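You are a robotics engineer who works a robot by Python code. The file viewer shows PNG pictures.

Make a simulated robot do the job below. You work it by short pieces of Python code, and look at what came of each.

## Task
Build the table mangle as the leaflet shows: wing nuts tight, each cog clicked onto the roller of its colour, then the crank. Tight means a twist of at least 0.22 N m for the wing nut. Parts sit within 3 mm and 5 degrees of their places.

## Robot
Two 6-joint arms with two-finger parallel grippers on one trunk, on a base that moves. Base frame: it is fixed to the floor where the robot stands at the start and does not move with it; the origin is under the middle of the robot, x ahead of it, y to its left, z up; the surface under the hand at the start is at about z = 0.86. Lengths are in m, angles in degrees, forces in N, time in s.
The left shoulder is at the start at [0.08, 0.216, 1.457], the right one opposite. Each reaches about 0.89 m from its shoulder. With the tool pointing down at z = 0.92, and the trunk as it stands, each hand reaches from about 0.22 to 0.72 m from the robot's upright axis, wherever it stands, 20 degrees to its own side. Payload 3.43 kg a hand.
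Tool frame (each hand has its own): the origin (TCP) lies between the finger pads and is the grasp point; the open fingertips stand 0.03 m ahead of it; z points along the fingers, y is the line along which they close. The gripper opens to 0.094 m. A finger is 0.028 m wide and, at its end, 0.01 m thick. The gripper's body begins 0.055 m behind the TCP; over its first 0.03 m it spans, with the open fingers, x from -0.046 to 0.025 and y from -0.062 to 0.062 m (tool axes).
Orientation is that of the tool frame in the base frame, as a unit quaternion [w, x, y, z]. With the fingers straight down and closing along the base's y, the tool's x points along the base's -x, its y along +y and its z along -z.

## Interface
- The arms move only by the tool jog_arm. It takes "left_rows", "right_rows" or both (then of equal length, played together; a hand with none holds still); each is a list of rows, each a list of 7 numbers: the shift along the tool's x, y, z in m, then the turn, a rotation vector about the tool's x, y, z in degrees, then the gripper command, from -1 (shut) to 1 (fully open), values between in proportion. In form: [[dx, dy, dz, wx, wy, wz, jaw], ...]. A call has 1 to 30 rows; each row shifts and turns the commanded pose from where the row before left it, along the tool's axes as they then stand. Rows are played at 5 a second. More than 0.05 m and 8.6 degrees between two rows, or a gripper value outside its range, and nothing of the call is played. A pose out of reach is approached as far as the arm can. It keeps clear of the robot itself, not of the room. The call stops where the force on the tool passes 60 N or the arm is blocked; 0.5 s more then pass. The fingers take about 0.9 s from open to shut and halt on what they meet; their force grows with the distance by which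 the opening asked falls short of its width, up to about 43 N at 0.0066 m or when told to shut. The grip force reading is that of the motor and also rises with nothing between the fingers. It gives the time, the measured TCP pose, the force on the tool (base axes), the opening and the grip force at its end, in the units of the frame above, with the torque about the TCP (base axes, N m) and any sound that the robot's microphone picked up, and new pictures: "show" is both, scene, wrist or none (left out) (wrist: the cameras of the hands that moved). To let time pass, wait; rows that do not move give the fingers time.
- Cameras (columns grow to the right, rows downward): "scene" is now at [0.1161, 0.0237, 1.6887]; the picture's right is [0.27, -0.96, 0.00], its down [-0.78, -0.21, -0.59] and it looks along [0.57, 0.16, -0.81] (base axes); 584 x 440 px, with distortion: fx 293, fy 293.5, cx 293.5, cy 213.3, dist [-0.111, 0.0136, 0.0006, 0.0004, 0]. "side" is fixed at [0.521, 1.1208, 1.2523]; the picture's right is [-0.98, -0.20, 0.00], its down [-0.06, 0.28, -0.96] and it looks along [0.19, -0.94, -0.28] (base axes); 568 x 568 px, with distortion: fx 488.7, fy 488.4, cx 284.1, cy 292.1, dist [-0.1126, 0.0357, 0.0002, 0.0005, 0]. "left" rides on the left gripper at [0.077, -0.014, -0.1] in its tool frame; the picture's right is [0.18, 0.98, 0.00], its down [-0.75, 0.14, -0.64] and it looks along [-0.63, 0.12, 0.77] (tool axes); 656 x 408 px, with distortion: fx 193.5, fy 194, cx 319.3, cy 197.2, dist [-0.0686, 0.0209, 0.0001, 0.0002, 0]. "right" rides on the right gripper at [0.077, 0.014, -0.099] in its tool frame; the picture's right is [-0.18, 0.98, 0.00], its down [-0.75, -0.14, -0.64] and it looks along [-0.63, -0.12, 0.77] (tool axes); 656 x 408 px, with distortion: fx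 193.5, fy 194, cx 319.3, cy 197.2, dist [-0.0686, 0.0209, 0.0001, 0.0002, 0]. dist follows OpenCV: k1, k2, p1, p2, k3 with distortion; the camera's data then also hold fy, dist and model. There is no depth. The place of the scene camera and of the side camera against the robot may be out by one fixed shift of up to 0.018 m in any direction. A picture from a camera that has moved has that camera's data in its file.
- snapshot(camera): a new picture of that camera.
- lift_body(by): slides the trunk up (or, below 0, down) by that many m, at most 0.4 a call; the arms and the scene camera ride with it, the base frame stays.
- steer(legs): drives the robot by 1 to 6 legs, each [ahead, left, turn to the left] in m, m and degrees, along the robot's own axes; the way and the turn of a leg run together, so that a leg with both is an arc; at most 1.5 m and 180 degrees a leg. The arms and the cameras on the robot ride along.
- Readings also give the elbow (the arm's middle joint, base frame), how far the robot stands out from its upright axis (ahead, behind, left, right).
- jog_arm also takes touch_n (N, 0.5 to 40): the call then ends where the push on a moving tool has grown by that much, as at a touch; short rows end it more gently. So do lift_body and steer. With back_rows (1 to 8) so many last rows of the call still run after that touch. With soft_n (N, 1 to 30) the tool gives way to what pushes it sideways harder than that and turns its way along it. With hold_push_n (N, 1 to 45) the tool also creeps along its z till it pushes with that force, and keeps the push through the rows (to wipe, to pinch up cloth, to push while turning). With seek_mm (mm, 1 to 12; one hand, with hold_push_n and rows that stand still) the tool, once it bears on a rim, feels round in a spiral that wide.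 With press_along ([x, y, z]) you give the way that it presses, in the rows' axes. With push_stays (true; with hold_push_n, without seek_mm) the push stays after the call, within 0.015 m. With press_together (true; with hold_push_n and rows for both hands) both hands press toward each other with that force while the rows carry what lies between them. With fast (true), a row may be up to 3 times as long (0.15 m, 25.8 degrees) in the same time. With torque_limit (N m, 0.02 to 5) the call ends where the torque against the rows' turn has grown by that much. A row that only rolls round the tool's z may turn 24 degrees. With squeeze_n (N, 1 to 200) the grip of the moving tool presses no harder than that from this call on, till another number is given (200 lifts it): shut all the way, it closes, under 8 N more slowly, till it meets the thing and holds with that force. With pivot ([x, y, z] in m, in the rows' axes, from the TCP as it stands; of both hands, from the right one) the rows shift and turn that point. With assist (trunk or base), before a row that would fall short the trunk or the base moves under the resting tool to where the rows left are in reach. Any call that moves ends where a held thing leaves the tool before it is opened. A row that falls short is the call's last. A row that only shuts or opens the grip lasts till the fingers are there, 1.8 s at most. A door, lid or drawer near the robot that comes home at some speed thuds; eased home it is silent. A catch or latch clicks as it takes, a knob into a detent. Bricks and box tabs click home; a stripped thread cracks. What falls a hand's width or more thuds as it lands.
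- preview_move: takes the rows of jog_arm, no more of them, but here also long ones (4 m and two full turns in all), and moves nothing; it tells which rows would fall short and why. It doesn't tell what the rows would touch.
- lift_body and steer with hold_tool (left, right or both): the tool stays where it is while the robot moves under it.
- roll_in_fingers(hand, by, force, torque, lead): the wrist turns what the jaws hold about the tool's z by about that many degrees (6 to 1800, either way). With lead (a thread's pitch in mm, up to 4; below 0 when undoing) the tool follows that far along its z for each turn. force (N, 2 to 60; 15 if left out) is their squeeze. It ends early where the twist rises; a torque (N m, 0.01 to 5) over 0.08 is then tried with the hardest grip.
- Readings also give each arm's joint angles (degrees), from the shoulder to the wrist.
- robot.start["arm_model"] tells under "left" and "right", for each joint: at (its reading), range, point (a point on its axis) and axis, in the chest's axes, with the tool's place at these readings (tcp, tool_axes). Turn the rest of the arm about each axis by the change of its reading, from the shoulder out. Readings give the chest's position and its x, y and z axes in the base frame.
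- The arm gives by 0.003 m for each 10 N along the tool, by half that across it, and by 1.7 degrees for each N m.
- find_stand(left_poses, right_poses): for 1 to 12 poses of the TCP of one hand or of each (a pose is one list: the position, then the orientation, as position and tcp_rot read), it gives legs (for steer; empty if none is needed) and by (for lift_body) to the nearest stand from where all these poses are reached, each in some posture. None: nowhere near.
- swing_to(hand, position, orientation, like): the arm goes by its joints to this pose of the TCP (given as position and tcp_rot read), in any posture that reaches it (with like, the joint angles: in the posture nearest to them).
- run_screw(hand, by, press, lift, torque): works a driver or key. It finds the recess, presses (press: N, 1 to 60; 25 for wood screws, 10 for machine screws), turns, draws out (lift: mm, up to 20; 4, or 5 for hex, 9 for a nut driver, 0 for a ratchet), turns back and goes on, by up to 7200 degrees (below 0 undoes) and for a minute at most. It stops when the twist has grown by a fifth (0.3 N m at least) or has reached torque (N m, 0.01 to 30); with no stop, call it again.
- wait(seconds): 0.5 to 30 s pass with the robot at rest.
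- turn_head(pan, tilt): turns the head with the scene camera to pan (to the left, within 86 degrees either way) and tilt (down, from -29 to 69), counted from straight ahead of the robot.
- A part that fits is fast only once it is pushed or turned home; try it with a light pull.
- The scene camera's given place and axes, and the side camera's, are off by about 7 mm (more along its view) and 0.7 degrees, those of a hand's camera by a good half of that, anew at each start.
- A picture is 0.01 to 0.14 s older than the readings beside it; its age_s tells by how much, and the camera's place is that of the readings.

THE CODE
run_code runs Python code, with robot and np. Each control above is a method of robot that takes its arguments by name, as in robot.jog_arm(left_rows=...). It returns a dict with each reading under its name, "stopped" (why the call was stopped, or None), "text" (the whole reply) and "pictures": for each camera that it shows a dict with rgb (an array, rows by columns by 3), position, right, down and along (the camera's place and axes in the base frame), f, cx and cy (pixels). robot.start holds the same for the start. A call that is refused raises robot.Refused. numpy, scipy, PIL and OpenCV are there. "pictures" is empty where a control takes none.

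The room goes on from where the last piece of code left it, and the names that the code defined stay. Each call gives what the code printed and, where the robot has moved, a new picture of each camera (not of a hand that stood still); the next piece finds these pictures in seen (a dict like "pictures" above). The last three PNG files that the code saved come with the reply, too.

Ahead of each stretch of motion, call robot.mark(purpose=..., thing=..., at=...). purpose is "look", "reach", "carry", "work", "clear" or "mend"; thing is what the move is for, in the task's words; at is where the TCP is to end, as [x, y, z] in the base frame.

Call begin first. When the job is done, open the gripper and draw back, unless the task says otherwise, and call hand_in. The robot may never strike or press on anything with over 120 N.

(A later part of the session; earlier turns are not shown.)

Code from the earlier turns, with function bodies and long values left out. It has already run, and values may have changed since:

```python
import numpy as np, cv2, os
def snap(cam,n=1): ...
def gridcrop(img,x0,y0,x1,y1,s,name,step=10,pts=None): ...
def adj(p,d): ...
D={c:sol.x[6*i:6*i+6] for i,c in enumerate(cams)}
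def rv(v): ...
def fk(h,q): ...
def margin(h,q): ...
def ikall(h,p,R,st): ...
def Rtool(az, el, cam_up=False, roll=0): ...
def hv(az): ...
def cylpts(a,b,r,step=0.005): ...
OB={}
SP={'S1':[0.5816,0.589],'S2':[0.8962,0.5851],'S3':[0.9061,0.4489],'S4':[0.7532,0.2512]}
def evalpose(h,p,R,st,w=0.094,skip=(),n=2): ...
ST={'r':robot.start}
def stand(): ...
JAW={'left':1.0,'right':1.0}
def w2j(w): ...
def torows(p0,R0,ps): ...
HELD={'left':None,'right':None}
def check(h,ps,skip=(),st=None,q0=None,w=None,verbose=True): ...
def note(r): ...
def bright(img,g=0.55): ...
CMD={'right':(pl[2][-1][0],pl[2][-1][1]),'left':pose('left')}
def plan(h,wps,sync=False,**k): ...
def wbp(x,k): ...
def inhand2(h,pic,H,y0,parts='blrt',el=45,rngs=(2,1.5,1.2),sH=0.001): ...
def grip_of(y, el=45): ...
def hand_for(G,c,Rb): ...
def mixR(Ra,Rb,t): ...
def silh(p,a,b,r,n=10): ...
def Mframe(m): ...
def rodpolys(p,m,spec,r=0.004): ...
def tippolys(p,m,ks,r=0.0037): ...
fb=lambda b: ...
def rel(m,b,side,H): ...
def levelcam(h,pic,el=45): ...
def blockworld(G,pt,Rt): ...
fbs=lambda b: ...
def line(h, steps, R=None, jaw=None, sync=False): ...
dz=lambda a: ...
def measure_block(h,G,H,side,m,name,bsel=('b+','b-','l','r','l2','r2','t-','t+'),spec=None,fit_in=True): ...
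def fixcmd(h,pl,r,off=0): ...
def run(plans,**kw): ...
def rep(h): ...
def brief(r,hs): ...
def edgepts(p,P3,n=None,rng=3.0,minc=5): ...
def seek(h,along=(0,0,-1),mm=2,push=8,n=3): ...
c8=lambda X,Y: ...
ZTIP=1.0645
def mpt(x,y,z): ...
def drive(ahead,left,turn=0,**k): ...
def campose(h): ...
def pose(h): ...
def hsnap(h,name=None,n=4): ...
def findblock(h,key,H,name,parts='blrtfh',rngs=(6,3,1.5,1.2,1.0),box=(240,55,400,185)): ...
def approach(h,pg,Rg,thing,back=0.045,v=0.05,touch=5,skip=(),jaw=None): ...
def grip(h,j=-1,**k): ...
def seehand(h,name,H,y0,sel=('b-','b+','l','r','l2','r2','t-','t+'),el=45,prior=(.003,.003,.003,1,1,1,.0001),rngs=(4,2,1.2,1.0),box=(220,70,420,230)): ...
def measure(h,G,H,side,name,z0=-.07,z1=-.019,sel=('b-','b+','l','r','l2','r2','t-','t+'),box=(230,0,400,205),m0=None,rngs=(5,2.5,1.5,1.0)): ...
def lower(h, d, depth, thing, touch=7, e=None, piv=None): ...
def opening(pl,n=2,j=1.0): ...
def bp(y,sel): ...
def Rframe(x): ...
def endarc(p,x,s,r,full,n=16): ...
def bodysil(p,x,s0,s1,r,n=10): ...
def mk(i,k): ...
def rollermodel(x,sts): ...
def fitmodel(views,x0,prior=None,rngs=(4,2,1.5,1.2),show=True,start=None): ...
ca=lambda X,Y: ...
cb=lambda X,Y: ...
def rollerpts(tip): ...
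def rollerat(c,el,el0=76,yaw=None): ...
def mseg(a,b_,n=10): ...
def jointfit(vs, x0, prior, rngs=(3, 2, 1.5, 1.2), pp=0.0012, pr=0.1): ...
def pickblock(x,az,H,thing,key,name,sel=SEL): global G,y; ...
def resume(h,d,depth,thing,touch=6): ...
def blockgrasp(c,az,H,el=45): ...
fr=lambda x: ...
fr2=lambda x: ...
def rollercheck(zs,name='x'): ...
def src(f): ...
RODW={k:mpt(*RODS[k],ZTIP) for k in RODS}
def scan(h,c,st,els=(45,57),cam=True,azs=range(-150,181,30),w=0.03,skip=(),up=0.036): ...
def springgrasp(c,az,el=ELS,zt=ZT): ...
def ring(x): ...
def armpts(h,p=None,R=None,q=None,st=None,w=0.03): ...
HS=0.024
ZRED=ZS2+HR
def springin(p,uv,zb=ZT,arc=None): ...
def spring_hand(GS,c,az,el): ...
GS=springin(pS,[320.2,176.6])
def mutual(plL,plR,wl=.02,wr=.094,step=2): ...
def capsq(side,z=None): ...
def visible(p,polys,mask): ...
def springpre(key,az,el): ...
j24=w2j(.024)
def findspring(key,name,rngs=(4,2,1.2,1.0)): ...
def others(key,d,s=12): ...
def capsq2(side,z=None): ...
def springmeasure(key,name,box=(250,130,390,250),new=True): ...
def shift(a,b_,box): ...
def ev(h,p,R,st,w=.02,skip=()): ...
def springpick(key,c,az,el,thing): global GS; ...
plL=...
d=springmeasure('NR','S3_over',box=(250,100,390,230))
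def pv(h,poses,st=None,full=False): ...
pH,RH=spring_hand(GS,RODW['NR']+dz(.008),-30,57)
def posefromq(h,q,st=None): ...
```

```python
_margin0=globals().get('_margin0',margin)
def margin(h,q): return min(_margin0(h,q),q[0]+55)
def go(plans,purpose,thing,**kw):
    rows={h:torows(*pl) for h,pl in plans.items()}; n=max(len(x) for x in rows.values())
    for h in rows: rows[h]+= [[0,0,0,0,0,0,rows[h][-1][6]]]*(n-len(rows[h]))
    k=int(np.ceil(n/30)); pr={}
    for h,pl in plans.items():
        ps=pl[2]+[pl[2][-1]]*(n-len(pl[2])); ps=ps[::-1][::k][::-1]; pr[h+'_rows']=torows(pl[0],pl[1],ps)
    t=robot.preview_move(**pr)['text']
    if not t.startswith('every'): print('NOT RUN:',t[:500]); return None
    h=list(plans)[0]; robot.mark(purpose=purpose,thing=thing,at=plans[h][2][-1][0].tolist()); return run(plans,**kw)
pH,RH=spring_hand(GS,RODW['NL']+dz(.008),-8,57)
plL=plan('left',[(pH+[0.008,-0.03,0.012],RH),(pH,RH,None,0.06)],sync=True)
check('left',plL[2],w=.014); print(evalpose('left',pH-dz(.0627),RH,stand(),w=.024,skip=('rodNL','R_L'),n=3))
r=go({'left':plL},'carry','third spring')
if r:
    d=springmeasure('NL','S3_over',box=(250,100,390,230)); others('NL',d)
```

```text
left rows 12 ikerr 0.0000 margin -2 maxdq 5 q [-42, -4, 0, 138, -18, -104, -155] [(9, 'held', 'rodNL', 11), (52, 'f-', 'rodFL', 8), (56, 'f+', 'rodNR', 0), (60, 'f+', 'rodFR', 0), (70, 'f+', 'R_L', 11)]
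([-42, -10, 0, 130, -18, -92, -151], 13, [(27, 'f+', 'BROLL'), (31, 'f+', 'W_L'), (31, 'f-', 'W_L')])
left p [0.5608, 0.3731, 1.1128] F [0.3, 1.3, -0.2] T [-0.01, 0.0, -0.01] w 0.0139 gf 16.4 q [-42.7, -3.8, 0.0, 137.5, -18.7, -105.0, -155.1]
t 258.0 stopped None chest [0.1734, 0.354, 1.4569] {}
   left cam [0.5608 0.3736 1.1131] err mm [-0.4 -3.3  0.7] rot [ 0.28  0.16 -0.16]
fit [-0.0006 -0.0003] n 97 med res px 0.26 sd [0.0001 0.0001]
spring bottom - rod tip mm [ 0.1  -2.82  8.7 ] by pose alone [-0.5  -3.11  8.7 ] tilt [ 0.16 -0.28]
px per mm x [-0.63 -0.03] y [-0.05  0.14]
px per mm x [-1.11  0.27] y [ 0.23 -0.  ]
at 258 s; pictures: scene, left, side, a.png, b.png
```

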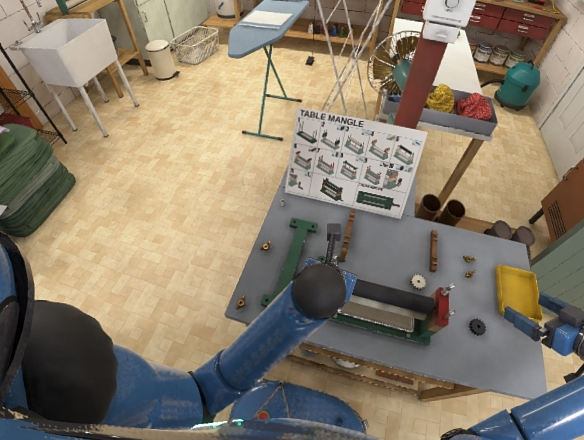

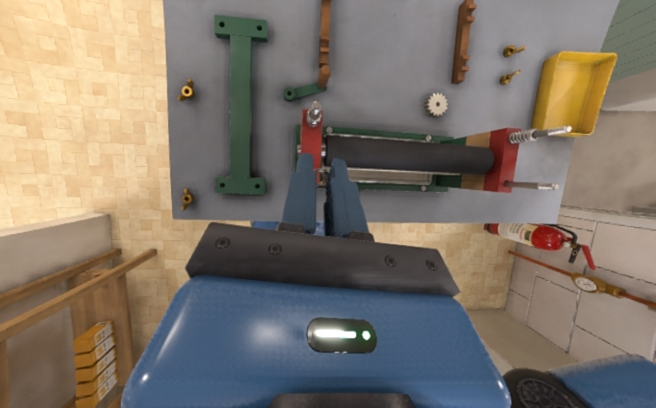

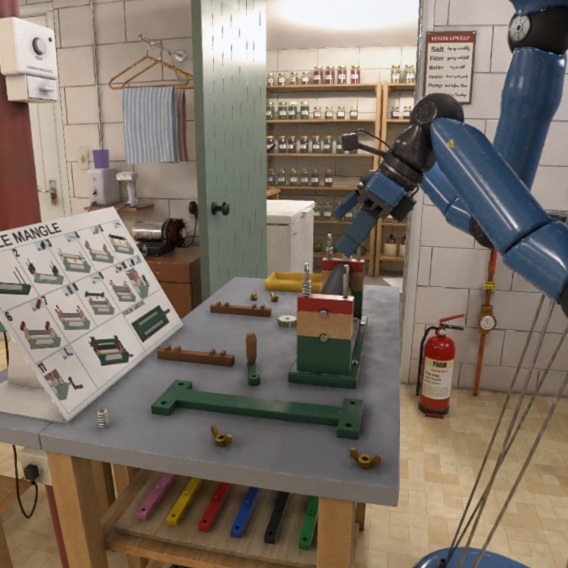

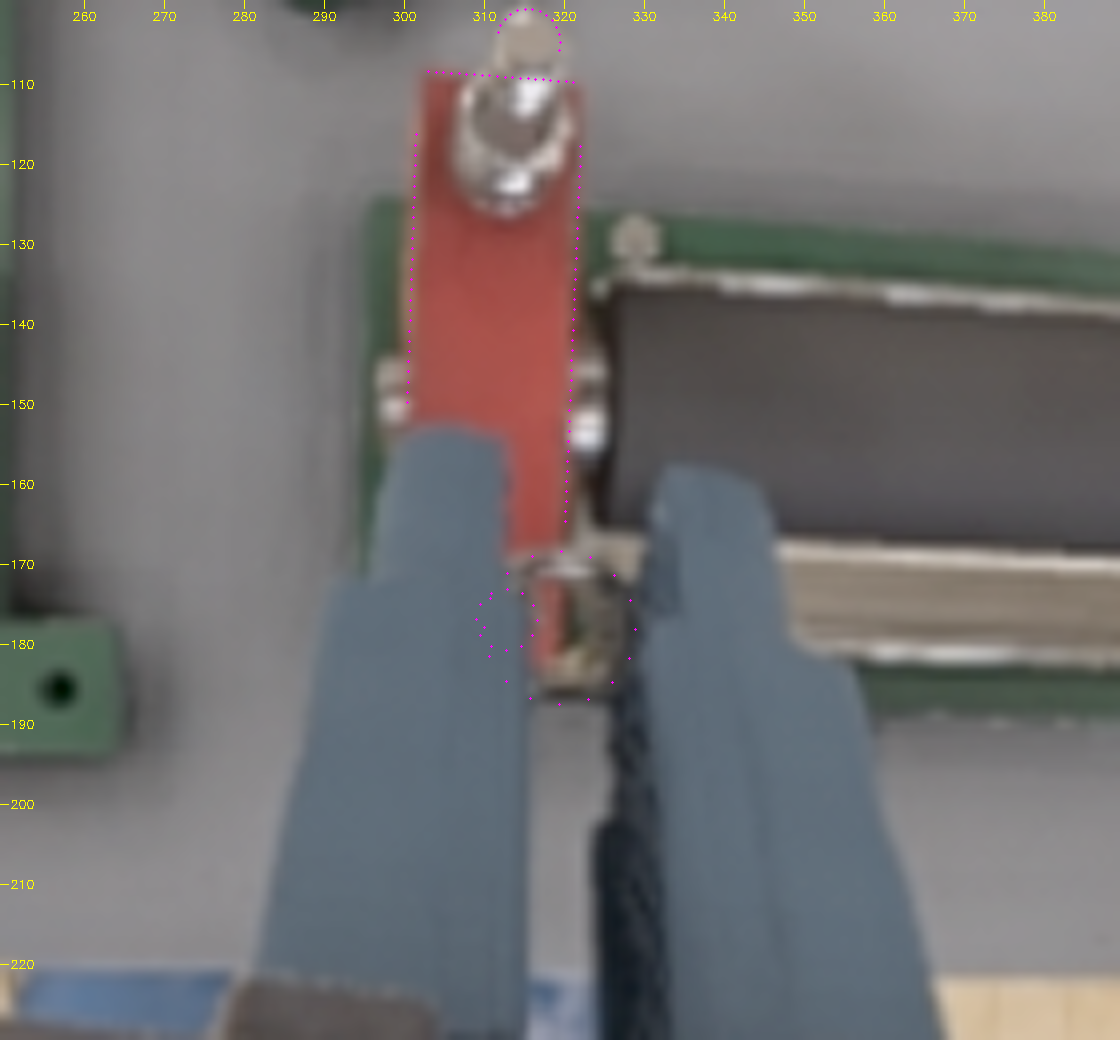

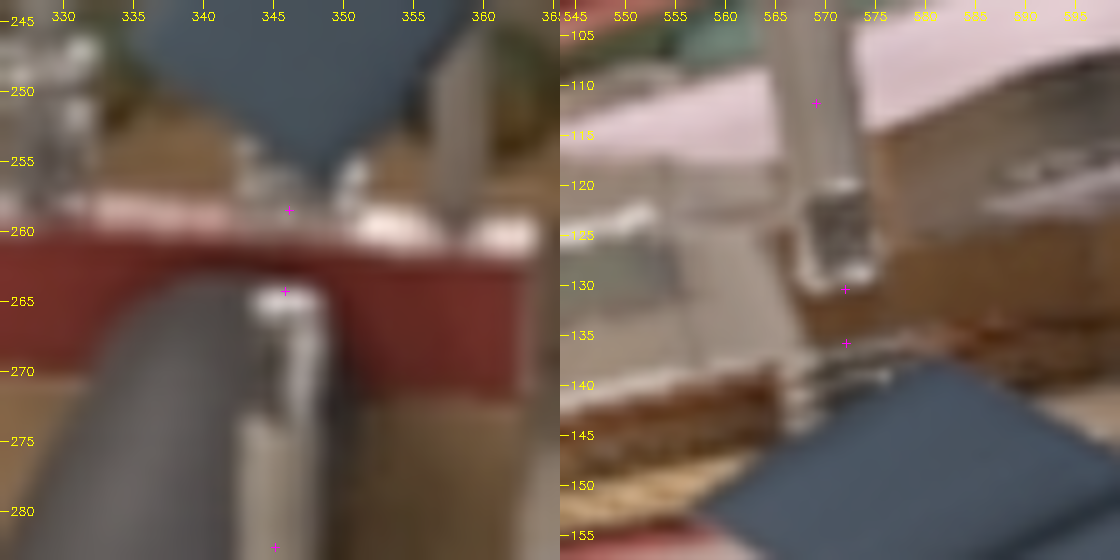

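```python
def nudge(h,w,thing,**k):
    w=np.array(w,float); pl=line(h,[w*[.5,.5,.2],w*[.4,.4,.3],w*[.1,.1,.3],w*[0,0,.2]],**k); robot.mark(purpose='carry',thing=thing,at=pl[2][-1][0].tolist()); return run({h:pl})
r=nudge('left',[.0007,.0026,-.0055],'third spring')
d=springmeasure('NL','S3_near',box=(270,95,370,200)); others('NL',d)
```

```text
left p [0.561, 0.3767, 1.1071] F [-0.3, -0.9, 0.1] T [0.03, -0.01, 0.02] w 0.0139 gf 16.7 q [-42.0, -4.9, 0.0, 137.1, -18.3, -103.4, -155.0]
t 259.1 stopped None chest [0.1733, 0.3542, 1.4569] {}
   left cam [0.5613 0.3777 1.1069] err mm [-0.6 -1.8  0. ] rot [ 0.23  0.07 -0.06]
fit [-0.0007 -0.0002] n 96 med res px 0.30 sd [0.0001 0.    ]
spring bottom - rod tip mm [0.81 1.18 2.5 ] by pose alone [0.08 0.94 2.5 ] tilt [ 0.07 -0.23]
px per mm x [-0.63 -0.03] y [-0.05  0.14]
px per mm x [-1.1   0.27] y [ 0.23 -0.  ]
at 259 s; pictures: scene, left, side, a.png, b.png
```

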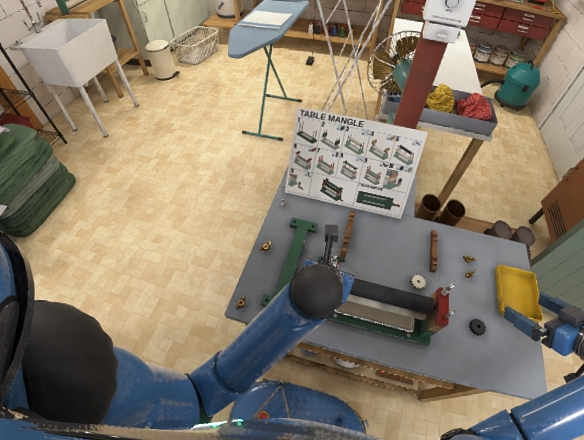

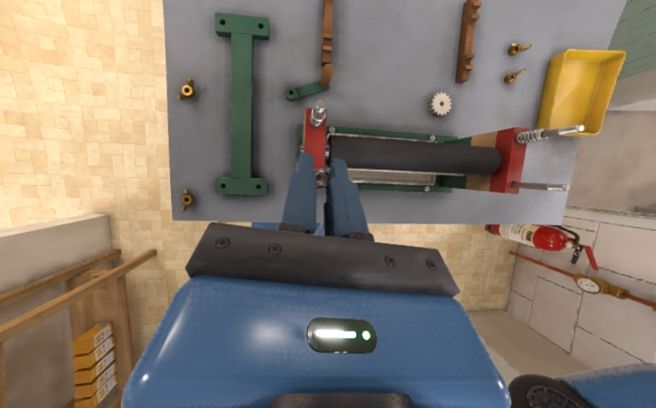

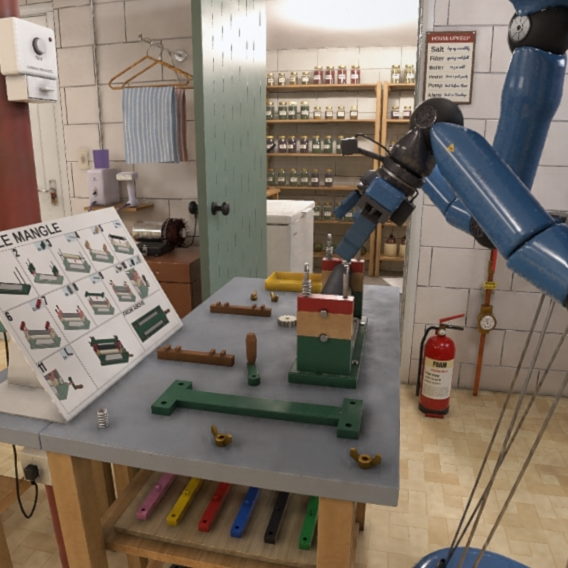

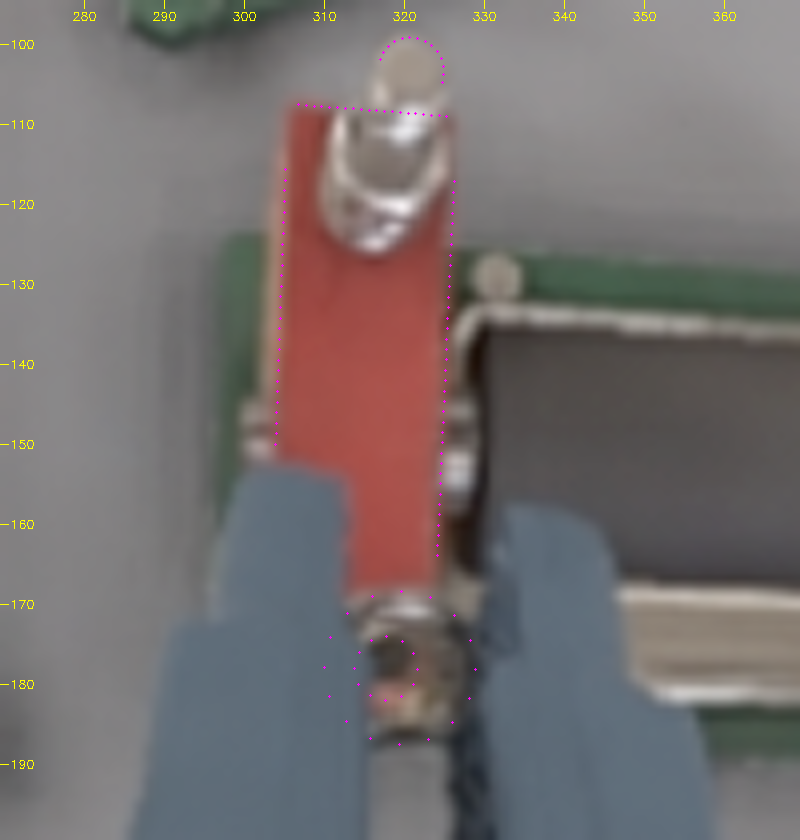

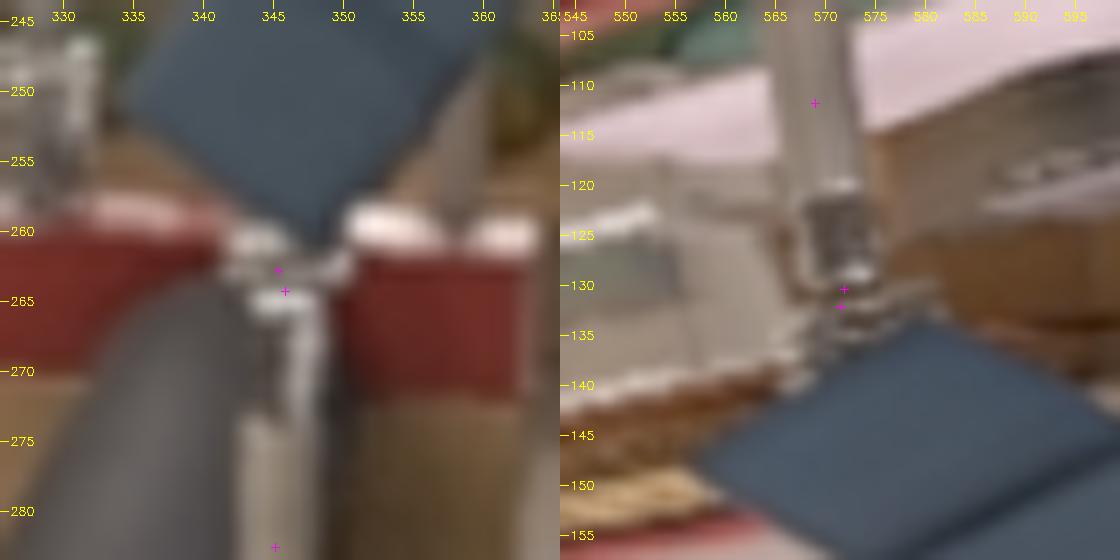

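```python
def lower2(h,d,depth,thing,touch=4):
    w=np.array([-d[0],-d[1],0]); rest=depth+d[2]-0.0225
    st=[w*.6,w*.4+dz(-.0005)]+[dz(-.002)]*2+[dz(-.003)]*6
    n=int(np.ceil((rest-.008)/.016)); st+=[dz(-(rest-.008)/n)]*n+[dz(-.003)]*5
    pl=line(h,st); robot.mark(purpose='carry',thing=thing,at=(pl[2][-1][0]+dz(.007)).tolist()); z0=pose(h)[0][2]
    r=run({h:pl},touch_n=touch); b=z0-pose(h)[0][2]-d[2]; print('below tips mm',round(b*1000,1),'of',round(depth*1000,1)); return b
b=lower2('left',np.array([-.0002,.0009,.0025]),ZTIP-ZRED,'third spring')
if b<0.045: d=springmeasure('NL','S3_t1',box=(270,95,370,200)); others('NL',d)
```

```text
left p [0.5601, 0.3744, 1.0507] F [0.8, -0.8, 1.3] T [-0.05, 0.02, 0.0] w 0.0139 gf 15.9 q [-42.2, -10.1, 0.0, 130.5, -17.7, -92.0, -151.0]
t 263.6 stopped stopped in row 17 (left hand): the force on the tool changed by as much as was asked; the commanded pose now lies on the row's line, as far along as the tool got chest [0.1733, 0.3541, 1.4569] {}
   left cam [0.5607 0.3758 1.0514] err mm [-1.4 -2.8  0. ] rot [-0.08  0.05 -0.07]
below tips mm 53.0 of 54.7
at 264 s; pictures: scene, left, side
```

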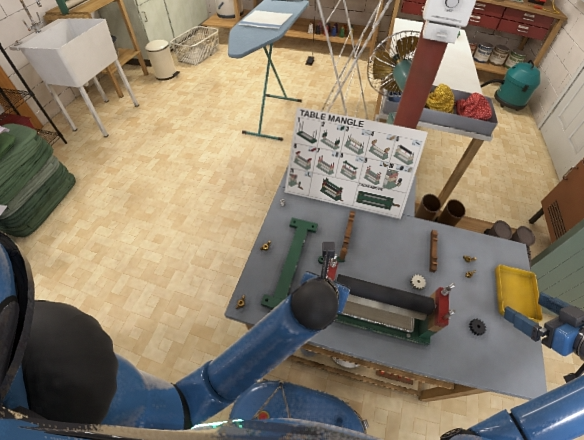

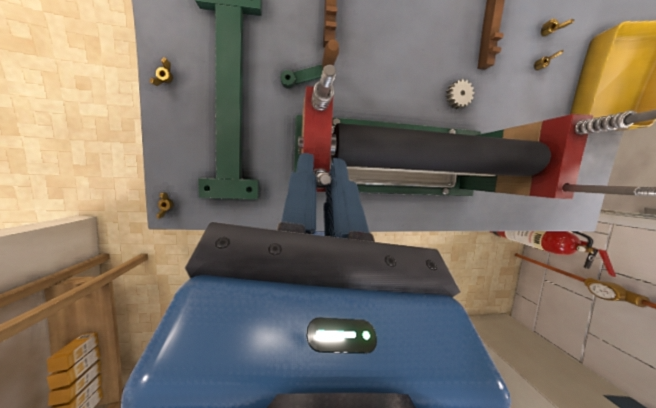

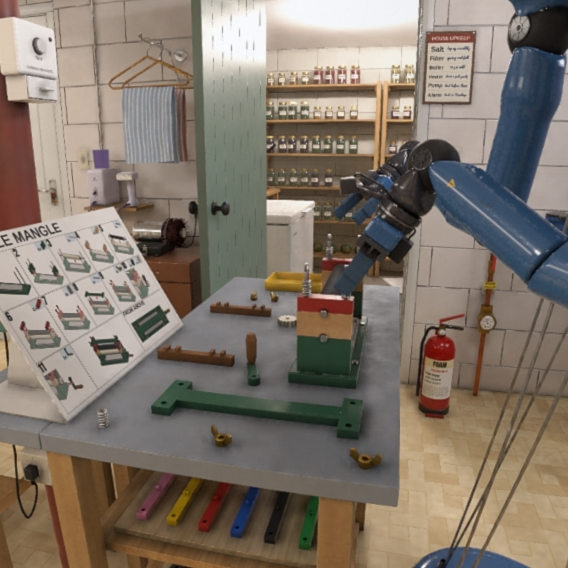

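```python
HELD['left']=None; OB['spNL']=cylpts(mpt(-.032,.14,ZRED),mpt(-.032,.14,ZRED+HS),.007,.004)
def mg(h,p,R,st):
    s=ikall(h,np.array(p,float),R,st)
    if not s: return -99
    q=min(s,key=lambda q:q[5]); return int(round(min(margin(h,q),q[3]-12)))
res=[]
for x_ in (0.07,0.09,0.11,0.13):
  for y_ in (0.28,0.31,0.34):
    for cz in (1.457,1.485,1.509):
        st=(x_,y_,0,cz)
        a=dict(sp=max(mg('left',*springgrasp(RODW['NR'],az,57,zt=ZTIP+.008),st) for az in (-25,-32,-40)),
           bp=mg('left',(0.688,0.4975,0.893),Rtool(-1,76),st),bh=mg('left',(0.6007,0.2343,1.108),Rtool(-91.5,76),st),
           L1=mg('left',(0.523,0.6,0.892),Rtool(0,90),st),L2=mg('left',(0.7165,0.5885,0.892),Rtool(0,90),st),
           NR=mg('left',RODW['NR']+dz(.038),Rtool(-50,90),st),FR=mg('left',RODW['FR']+dz(.038),Rtool(-50,90),st),FR2=mg('left',RODW['FR']+dz(.01),Rtool(-50,90),st))
        res.append((min(a.values()),st,a))
res.sort(key=lambda t:-t[0])
for t in res[:12]: print(t)
```

```text
(3, (0.11, 0.28, 0, 1.509), {'sp': 4, 'bp': 47, 'bh': 3, 'L1': 27, 'L2': 19, 'NR': 5, 'FR': 12, 'FR2': 13})
(2, (0.09, 0.31, 0, 1.485), {'sp': 4, 'bp': 44, 'bh': 2, 'L1': 23, 'L2': 21, 'NR': 7, 'FR': 12, 'FR2': 12})
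(2, (0.11, 0.31, 0, 1.509), {'sp': 2, 'bp': 47, 'bh': 5, 'L1': 27, 'L2': 22, 'NR': 6, 'FR': 10, 'FR2': 10})
(2, (0.13, 0.28, 0, 1.509), {'sp': 2, 'bp': 45, 'bh': 2, 'L1': 27, 'L2': 31, 'NR': 3, 'FR': 10, 'FR2': 11})
(2, (0.13, 0.31, 0, 1.509), {'sp': 2, 'bp': 45, 'bh': 4, 'L1': 27, 'L2': 33, 'NR': 5, 'FR': 9, 'FR2': 9})
(1, (0.09, 0.34, 0, 1.457), {'sp': 2, 'bp': 39, 'bh': 1, 'L1': 18, 'L2': 34, 'NR': 6, 'FR': 10, 'FR2': 10})
(1, (0.11, 0.31, 0, 1.485), {'sp': 2, 'bp': 42, 'bh': 1, 'L1': 23, 'L2': 33, 'NR': 4, 'FR': 10, 'FR2': 10})
(1, (0.11, 0.34, 0, 1.485), {'sp': 1, 'bp': 42, 'bh': 3, 'L1': 23, 'L2': 34, 'NR': 4, 'FR': 9, 'FR2': 9})
(1, (0.11, 0.34, 0, 1.509), {'sp': 1, 'bp': 47, 'bh': 7, 'L1': 27, 'L2': 24, 'NR': 4, 'FR': 9, 'FR2': 9})
(0, (0.07, 0.31, 0, 1.457), {'sp': 5, 'bp': 40, 'bh': 0, 'L1': 19, 'L2': 20, 'NR': 5, 'FR': 13, 'FR2': 13})
(0, (0.09, 0.28, 0, 1.485), {'sp': 6, 'bp': 44, 'bh': 0, 'L1': 23, 'L2': 17, 'NR': 3, 'FR': 11, 'FR2': 14})
(0, (0.13, 0.31, 0, 1.485), {'sp': 2, 'bp': 41, 'bh': 0, 'L1': 23, 'L2': 34, 'NR': 3, 'FR': 9, 'FR2': 9})
at 264 s; pictures: none, as the robot has not moved
```

```python
res=[]
for sx in (0.17,0.185,0.20):
  for sy in (0.54,0.56,0.58):
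    for hd in (-8,-12):
      for cz in (1.49,1.505):
        o=np.array([sx,sy,0])-rv([0,0,hd])@[0.08,0.216,0]; st=(round(o[0],3),round(o[1],3),hd,cz)
        a=dict(sp=max(mg('left',*springgrasp(RODW['NR'],az,57,zt=ZTIP+.008),st) for az in (-25,-32)),
           bp=mg('left',(0.688,0.4975,0.893),Rtool(-1,78),st),bh=mg('left',(0.6007,0.2343,1.108),Rtool(-91.5,78),st),
           L1=mg('left',(0.523,0.6,0.892),Rtool(0,90),st),L2=mg('left',(0.7165,0.5885,0.892),Rtool(0,90),st),
           NR=mg('left',RODW['NR']+dz(.038),Rtool(-50,90),st),FR=mg('left',RODW['FR']+dz(.038),Rtool(-50,90),st),FR2=mg('left',RODW['FR']+dz(.01),Rtool(-50,90),st))
        res.append((min(a.values()),st,a))
res.sort(key=lambda t:-t[0])
for t in res[:10]: print(t)
print({k:v for k,v in ST['r'].items() if 'stands' in k or 'out' in k})
```

```text
(6, (np.float64(0.076), np.float64(0.357), -8, 1.505), {'sp': 8, 'bp': 45, 'bh': 6, 'L1': 26, 'L2': 23, 'NR': 12, 'FR': 17, 'FR2': 9})
(6, (np.float64(0.062), np.float64(0.365), -12, 1.505), {'sp': 12, 'bp': 45, 'bh': 6, 'L1': 26, 'L2': 23, 'NR': 12, 'FR': 21, 'FR2': 9})
(5, (np.float64(0.091), np.float64(0.357), -8, 1.505), {'sp': 6, 'bp': 44, 'bh': 5, 'L1': 26, 'L2': 32, 'NR': 11, 'FR': 16, 'FR2': 16})
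(5, (np.float64(0.077), np.float64(0.365), -12, 1.505), {'sp': 10, 'bp': 44, 'bh': 5, 'L1': 26, 'L2': 31, 'NR': 11, 'FR': 20, 'FR2': 20})
(4, (np.float64(0.076), np.float64(0.337), -8, 1.505), {'sp': 9, 'bp': 45, 'bh': 4, 'L1': 26, 'L2': 22, 'NR': 10, 'FR': 18, 'FR2': 18})
(4, (np.float64(0.062), np.float64(0.345), -12, 1.505), {'sp': 12, 'bp': 45, 'bh': 4, 'L1': 26, 'L2': 22, 'NR': 10, 'FR': 19, 'FR2': 22})
(4, (np.float64(0.076), np.float64(0.357), -8, 1.49), {'sp': 8, 'bp': 42, 'bh': 4, 'L1': 24, 'L2': 30, 'NR': 10, 'FR': 17, 'FR2': 17})
(4, (np.float64(0.062), np.float64(0.365), -12, 1.49), {'sp': 12, 'bp': 42, 'bh': 4, 'L1': 24, 'L2': 30, 'NR': 10, 'FR': 21, 'FR2': 17})
(4, (np.float64(0.091), np.float64(0.377), -8, 1.49), {'sp': 5, 'bp': 41, 'bh': 4, 'L1': 24, 'L2': 36, 'NR': 10, 'FR': 14, 'FR2': 10})
(4, (np.float64(0.077), np.float64(0.385), -12, 1.49), {'sp': 9, 'bp': 41, 'bh': 4, 'L1': 24, 'L2': 36, 'NR': 11, 'FR': 18, 'FR2': 10})
{"left joints allow a turn about the tool's z of": [20.0, -320.0], 'stands out': [0.47, 0.383, 0.366, 0.571]}
at 264 s; pictures: none, as the robot has not moved
```

```python
p0,R0=CMD['left']; pre,Rg=springpre('S2',22,57); JAW['left']=j24
plL=opening(plan('left',[(p0+dz(.075)+0.01*hv(-8),R0,j24,0.11),([0.66,0.47,1.11],Rtool(5,57,cam_up=True),w2j(.032)),(pre+[-0.02,-0.005,0.03],Rg),(pre,Rg,None,0.1)]),n=2,j=j24); JAW['left']=-1.
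check('left',plL[2][:5],skip=('spNL',)); check('left',plL[2][5:]); print(evalpose('left',*springgrasp(np.array(SP['S2']),22,57),stand(),w=.032,skip=('S2','table')))
```

```text
left rows 5 ikerr 0.0000 margin 13 maxdq 3 q [-41, -7, 0, 134, -17, -98, -154] [(6, 'f+b', 'rodNL', 2), (9, 'f+', 'R_L', 0), (28, 'f+', 'BROLL', 0), (33, 'f+', 'W_L', 0), (39, 'f-', 'rodFL', 4)]
left rows 18 ikerr 0.0000 margin 10 maxdq 10 q [-4, 28, 0, 62, -16, -61, -150] [(8, 'f+', 'rodNL', 0), (32, 'f+', 'rodFL', 3), (34, 'f+', 'S2', 17), (36, 'f+', 'spNL', 0), (50, 'f+', 'table', 17)]
([-3, 33, 0, 46, -18, -49, -146], 26, [(34, 'f+', 'leaflet'), (46, 'f+b', 'bar')])
at 264 s; pictures: none, as the robot has not moved
```

```python
r=go({'left':plL},'reach','fourth spring')
if r and not r['stopped']:
    c,pS=findspring('S2','S2_pre')
    if np.linalg.norm(c-SP['S2'])<0.0045: print(springpick('S2',c,22,57,'fourth spring'))
sd=adj(snap('side',8),D['side']); gridcrop(bright(sd['rgb'],.8),285,225,375,310,11,'b.png',step=5)
```

```text
left p [0.871, 0.5744, 0.9416] F [-0.6, -0.5, 0.2] T [0.0, 0.03, -0.02] w 0.0318 gf 0.0 q [-4.2, 27.3, 0.0, 62.8, -15.8, -60.9, -150.1]
t 269.0 stopped None chest [0.1735, 0.3541, 1.4569] {}
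   left cam [0.8716 0.5748 0.9424] err mm [-2.2 -1.2 -1.3] rot [ 0.1   0.23 -0.36]
fit [0.8988 0.5857 0.8825 0.0074] n 28 med res px 0.15 sd [0.0001 0.0001 0.0001 0.0001]
ring match [0.8987 0.5861 0.8825] 76 moved mm [2.6 0.6]
left rows 5 ikerr 0.0000 margin 22 maxdq 5 q [-3, 33, 0, 45, -18, -49, -146] [(5, 'f+', 'table', 4), (31, 'f+', 'leaflet', 4), (48, 'box', 'bar', 4)]
left p [0.8895, 0.5805, 0.8987] F [0.8, 0.4, 0.2] T [0.02, 0.0, 0.0] w 0.0318 gf 0.1 q [-3.5, 33.5, 0.0, 44.1, -18.2, -48.7, -145.8]
t 270.3 stopped None chest [0.1736, 0.354, 1.4569] {}
   left cam [0.889  0.5805 0.8988] err mm [ 1.4 -0.7  0. ] rot [-0.1   0.03  0.23]
fit [0.8975 0.5857 0.8825 0.0073] n 28 med res px 0.28 sd [0.0001 0.0001 0.0001 0.0001]
ring match [0.8978 0.5857 0.8825] 60 moved mm [-1.3 -0. ]
in hand [-0.0131 -0.0017  0.0384]
left p [0.888, 0.5786, 0.8982] F [0.7, 0.3, 0.0] T [-0.01, 0.02, 0.01] w 0.0147 gf 20.7 q [-3.5, 33.6, 0.0, 44.0, -18.2, -48.8, -145.8]
t 272.1 stopped None chest [0.1734, 0.3542, 1.4569] {'left_mean force': [-0.12, 0.2, 0.11], 'right_mean force': [0.06, 0.06, 0.05]}
True
at 272 s; pictures: scene, left, side, a.png, b.png
```

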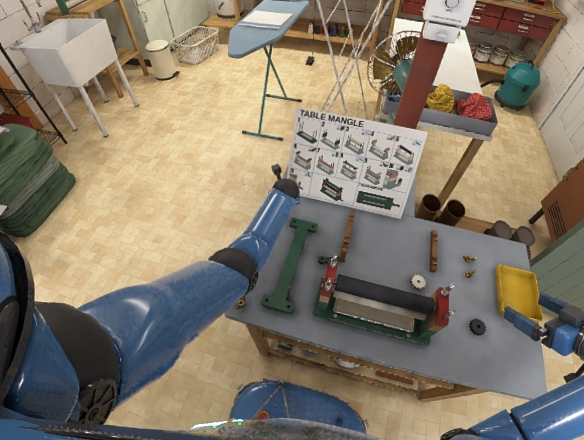

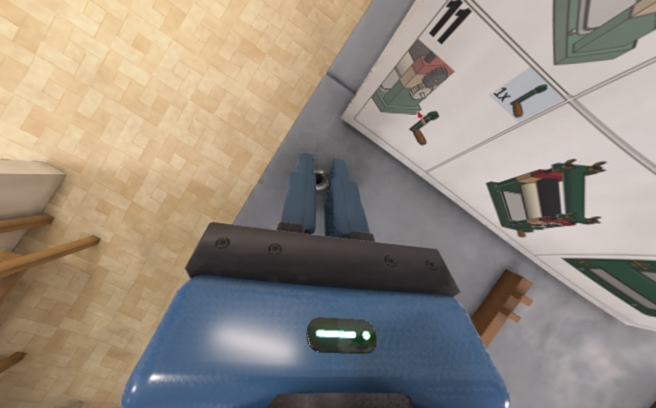

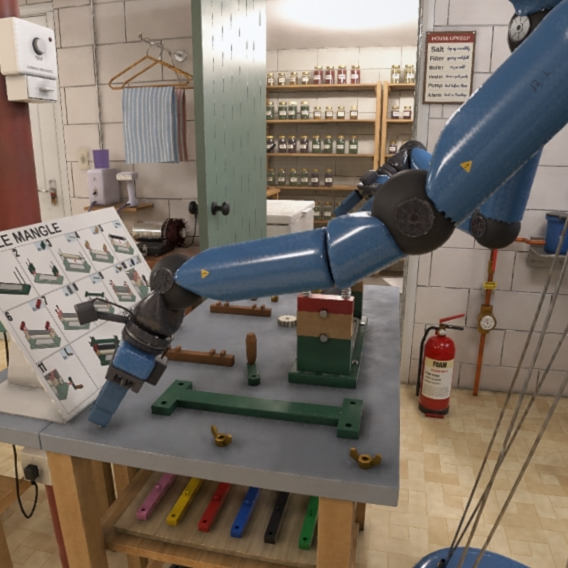

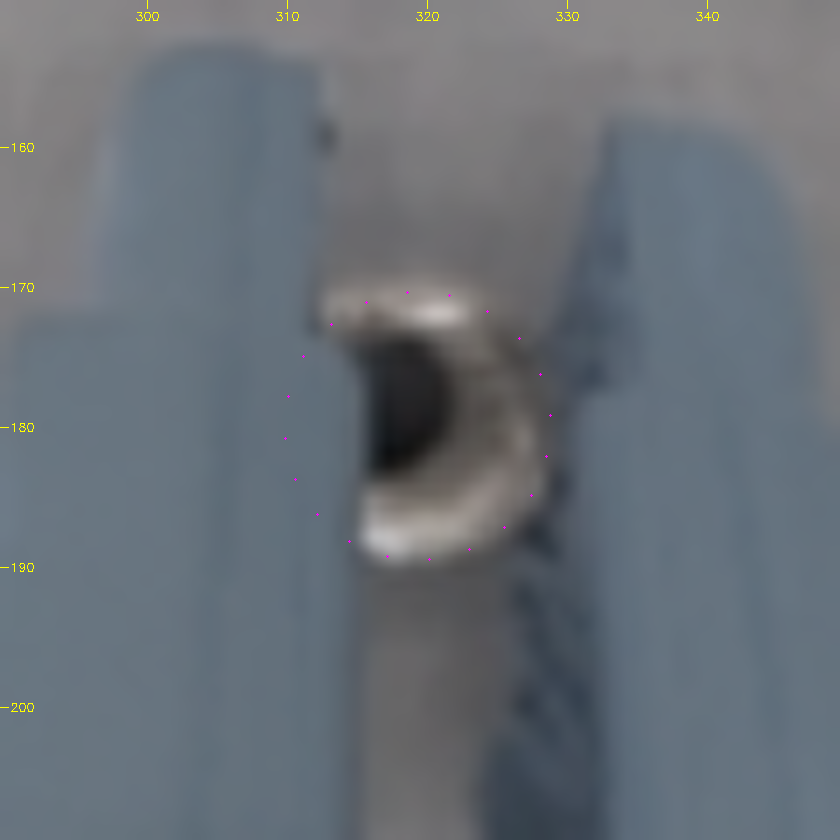

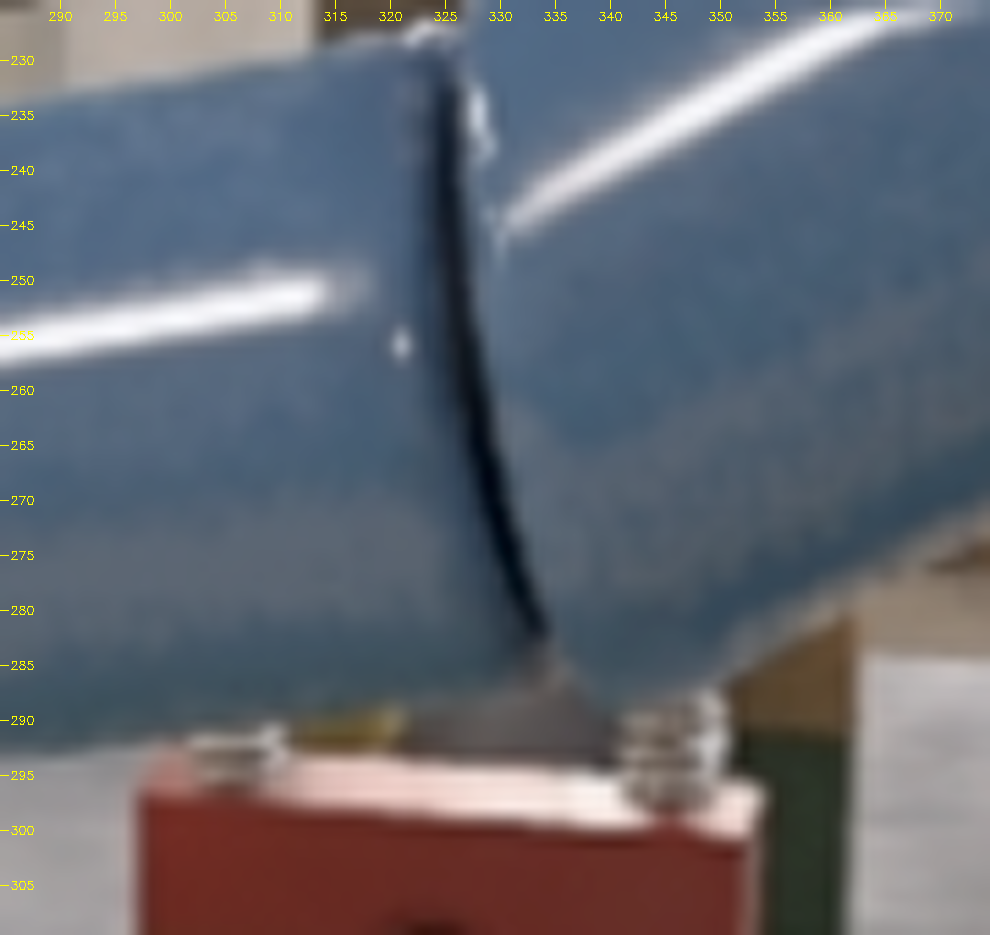

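```python
p0,R0=CMD['left']; pm=np.array([0.83,0.50,1.09]); Rm=Rtool(-3,57,cam_up=True)
plL=plan('left',[(p0+dz(.05)+[-0.008,-0.003,0],R0,None,0.12),(pm,Rm)]); check('left',plL[2][1:],w=.014)
st3=(0.077,0.36,-10,1.505); print('right at new stand',ev('right',*CMD['right'],st3,w=.094))
st0=stand()
for f in (0,.5,1):
    st=tuple(np.array(st0[:3]+(1.505,))*(1-f)+np.array(st3)*f); Rz=rv([0,0,st[2]]); p_=Rz@(pm+dz(.048)-[st0[0],st0[1],0])+[st[0],st[1],0]; print(p_,ev('left',p_,Rz@Rm,st))
r=go({'left':plL},'carry','fourth spring')
if r and not r['stopped']:
    robot.mark(purpose='carry',thing='fourth spring',at=p_.tolist())
    r=note(robot.lift_body(by=1.505-stand()[3],hold_tool='right')); brief(r,['left','right'])
    r=drive(-0.096,-0.002,-10,hold_tool='right'); brief(r,['left','right']); CMD['right']=pose('right')
```

```text
left rows 10 ikerr 0.0000 margin -4 maxdq 7 q [-8, 23, 0, 97, -3, -87, -176] [(20, 'f+', 'table', 0), (43, 'f+', 'leaflet', 0), (55, 'f+b', 'bar', 0), (121, 'elb', 'rodNL', 4), (133, 'elb', 'spNL', 5)]
right at new stand q4 94 q6 -88 q7 -63 m27 (-46, 'elb', 'arm')
[0.83  0.5   1.138] q4 97 q6 -87 q7 -176 m-4 (152, 'elb', 'rodNL')
[0.792  0.4451 1.138 ] q4 97 q6 -87 q7 -176 m-4 (127, 'box', 'rodFL')
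[0.7489 0.3896 1.138 ] q4 97 q6 -87 q7 -176 m-4 (100, 'box', 'rodFL')
NOT RUN: left hand would fall short: row 10 (row 10: joint 6 at its end (1 is at the shoulder); short by 0.013 m and 2.0 degrees; no clear posture reaches the last pose from here; it does with the base 0.071 m ahead and 0.071 to the left; it does with the tool turned by [13.0, -1.0, 8.0] degrees about the base axes; with assist the robot looks for a place from which the rows are in reach)
at 272 s; pictures: scene, side
```

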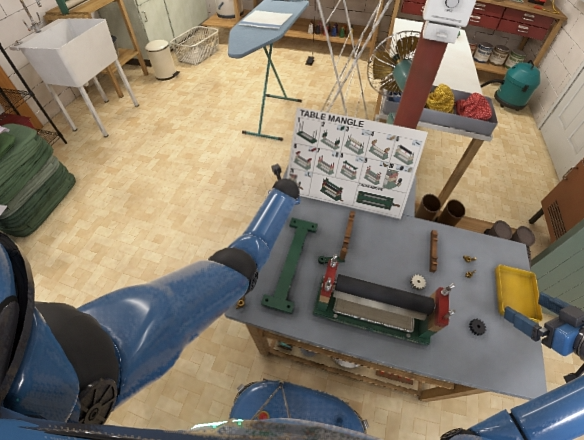

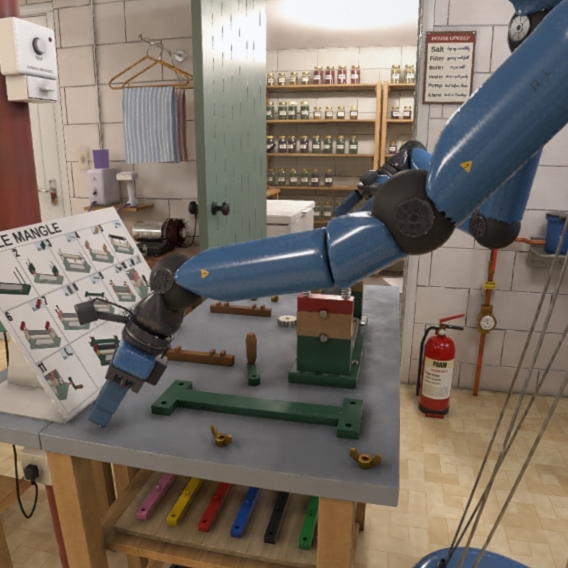

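```python
OB.pop('arm',None)
Rm=Rtool(16,57,cam_up=True); pm=np.array([0.83,0.50,1.08])
plL=plan('left',[(p0+dz(.05)+[-0.008,-0.003,0],R0,None,0.12),(pm,Rm)]); check('left',plL[2][1:],w=.014)
r=go({'left':plL},'carry','fourth spring')
if r and not r['stopped']:
    robot.mark(purpose='carry',thing='fourth spring',at=[0.749,0.39,1.128])
    r=note(robot.lift_body(by=1.505-stand()[3],hold_tool='right')); brief(r,['left','right'])
    r=drive(-0.096,-0.002,-10,hold_tool='right'); brief(r,['left','right']); CMD['right']=pose('right')
    print(stand())
```

```text
left rows 10 ikerr 0.0000 margin 17 maxdq 7 q [-12, 24, 0, 93, -15, -87, -155] [(19, 'f+', 'table', 0), (43, 'f+', 'leaflet', 0), (55, 'f+b', 'bar', 0), (105, 'elb', 'rodNL', 9), (118, 'fore', 'rodFL', 5)]
left p [0.8313, 0.4999, 1.0779] F [-0.5, -0.9, -0.2] T [0.0, 0.02, 0.0] w 0.0147 gf 20.7 q [-12.1, 23.8, 0.0, 93.0, -14.8, -86.9, -154.9]
t 274.7 stopped None chest [0.1735, 0.3541, 1.4569] {}
   left cam [0.8312 0.5008 1.0787] err mm [ 1.2  0.8 -1.3] rot [-0.24 -0.15  0.11]
left p [0.8311, 0.4998, 1.1253] F [-0.1, -1.0, -0.5] T [0.0, 0.04, 0.02] w 0.0147 gf 21.0 q [-12.2, 23.8, 0.0, 92.8, -14.8, -86.8, -154.7]
right p [0.5877, -0.0727, 1.099] F [-0.4, -0.6, 0.8] T [-0.02, 0.0, 0.02] w 0.0938 gf 0.0 q [55.8, 1.2, 0.0, 111.3, 51.6, -101.4, -69.8]
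t 276.1 stopped None chest [0.1738, 0.354, 1.5041] {}
drive None [0.0745, 0.361, -9.9] [0.0781, 0.3596, 1.5046]
left [0.7514 0.3899 1.1265] [0.7513 0.3893 1.1255]
   right cam [ 0.5883 -0.0727  1.0992] err mm [ 1.2 -0.8 -1.1] rot [ 0.19  0.04 -0.06]
left p [0.7513, 0.3893, 1.1255] F [-0.4, 0.5, 1.1] T [0.02, 0.0, 0.04] w 0.0147 gf 20.6 q [-12.1, 23.9, 0.0, 92.9, -14.8, -87.0, -154.8]
right p [0.589, -0.0735, 1.0988] F [-0.1, 0.6, 0.6] T [0.0, -0.01, 0.0] w 0.0938 gf 0.0 q [30.9, 14.5, 0.0, 94.3, 46.9, -88.4, -63.3]
t 278.9 stopped None chest [0.0781, 0.3596, 1.5046] {}
(0.0781, 0.3596, -9.9, 1.5046)
at 279 s; pictures: scene, left, side
```

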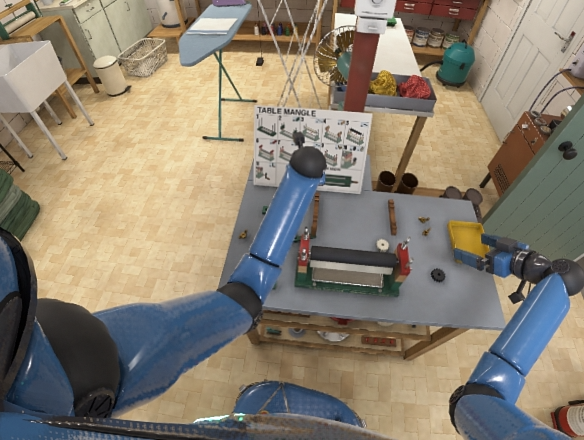

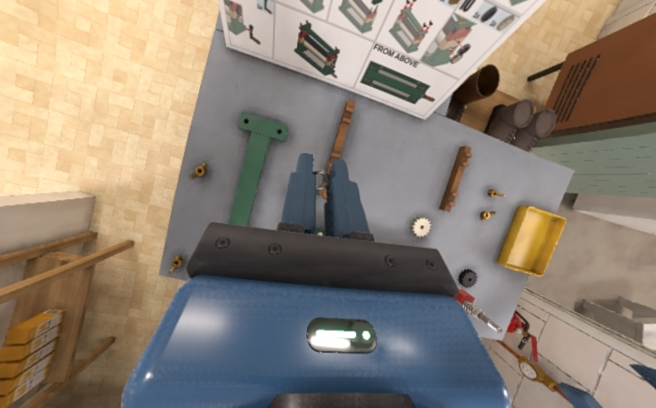

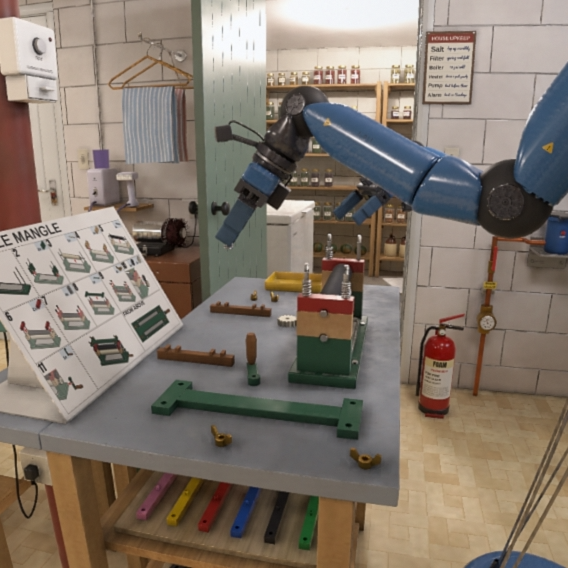

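```python
OB['arm']=armpts('right',w=.094)
pH,RH=spring_hand(GS,RODW['NR']+dz(.008),-30,57)
plL=plan('left',[([0.61,0.19,1.128],Rtool(-22,57,cam_up=True)),(pH+[0.005,0.015,0.012],RH),(pH,RH,None,0.05)],sync=True)
check('left',plL[2],w=.014); print(evalpose('left',pH-dz(.0627),RH,stand(),w=.024,skip=('rodNR','R_R'),n=3), pv('left',[(pH,RH),(pH-dz(.063),RH)]))
r=go({'left':plL},'carry','fourth spring')
if r:
    d=springmeasure('NR','S2_over',box=(250,100,390,230)); others('NR',d)
```

```text
left rows 16 ikerr 0.0000 margin 8 maxdq 3 q [-47, 23, 0, 91, -14, -84, -156] [(9, 'held', 'rodNR', 15), (47, 'f-', 'rodFR', 15), (69, 'f-', 'R_R', 15), (69, 'f-', 'spFR', 15), (79, 'f-b', 'rodFL', 4)]
([-47, 21, 0, 83, -14, -74, -153], 8, [(19, 'f-', 'BROLL'), (30, 'f-', 'W_R'), (30, 'f+', 'W_R')]) ok
left p [0.556, 0.0998, 1.1108] F [0.0, -0.4, 0.4] T [-0.01, 0.0, -0.02] w 0.0147 gf 20.9 q [-46.7, 23.4, 0.0, 90.8, -14.2, -84.4, -156.0]
t 282.3 stopped None chest [0.0776, 0.3591, 1.5046] {}
   left cam [0.5564 0.1    1.1112] err mm [-0.3 -0.4 -0.6] rot [ 0.26 -0.09 -0.17]
fit [-0.0004 -0.0009] n 88 med res px 0.25 sd [0.0001 0.0001]
spring bottom - rod tip mm [0.2  0.67 7.34] by pose alone [-0.25 -0.24  7.34] tilt [-0.09 -0.26]
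px per mm x [-0.47 -0.02] y [-0.02  0.08]
px per mm x [-1.21  0.41] y [0.55 0.02]
at 282 s; pictures: scene, left, side, a.png, b.png
```

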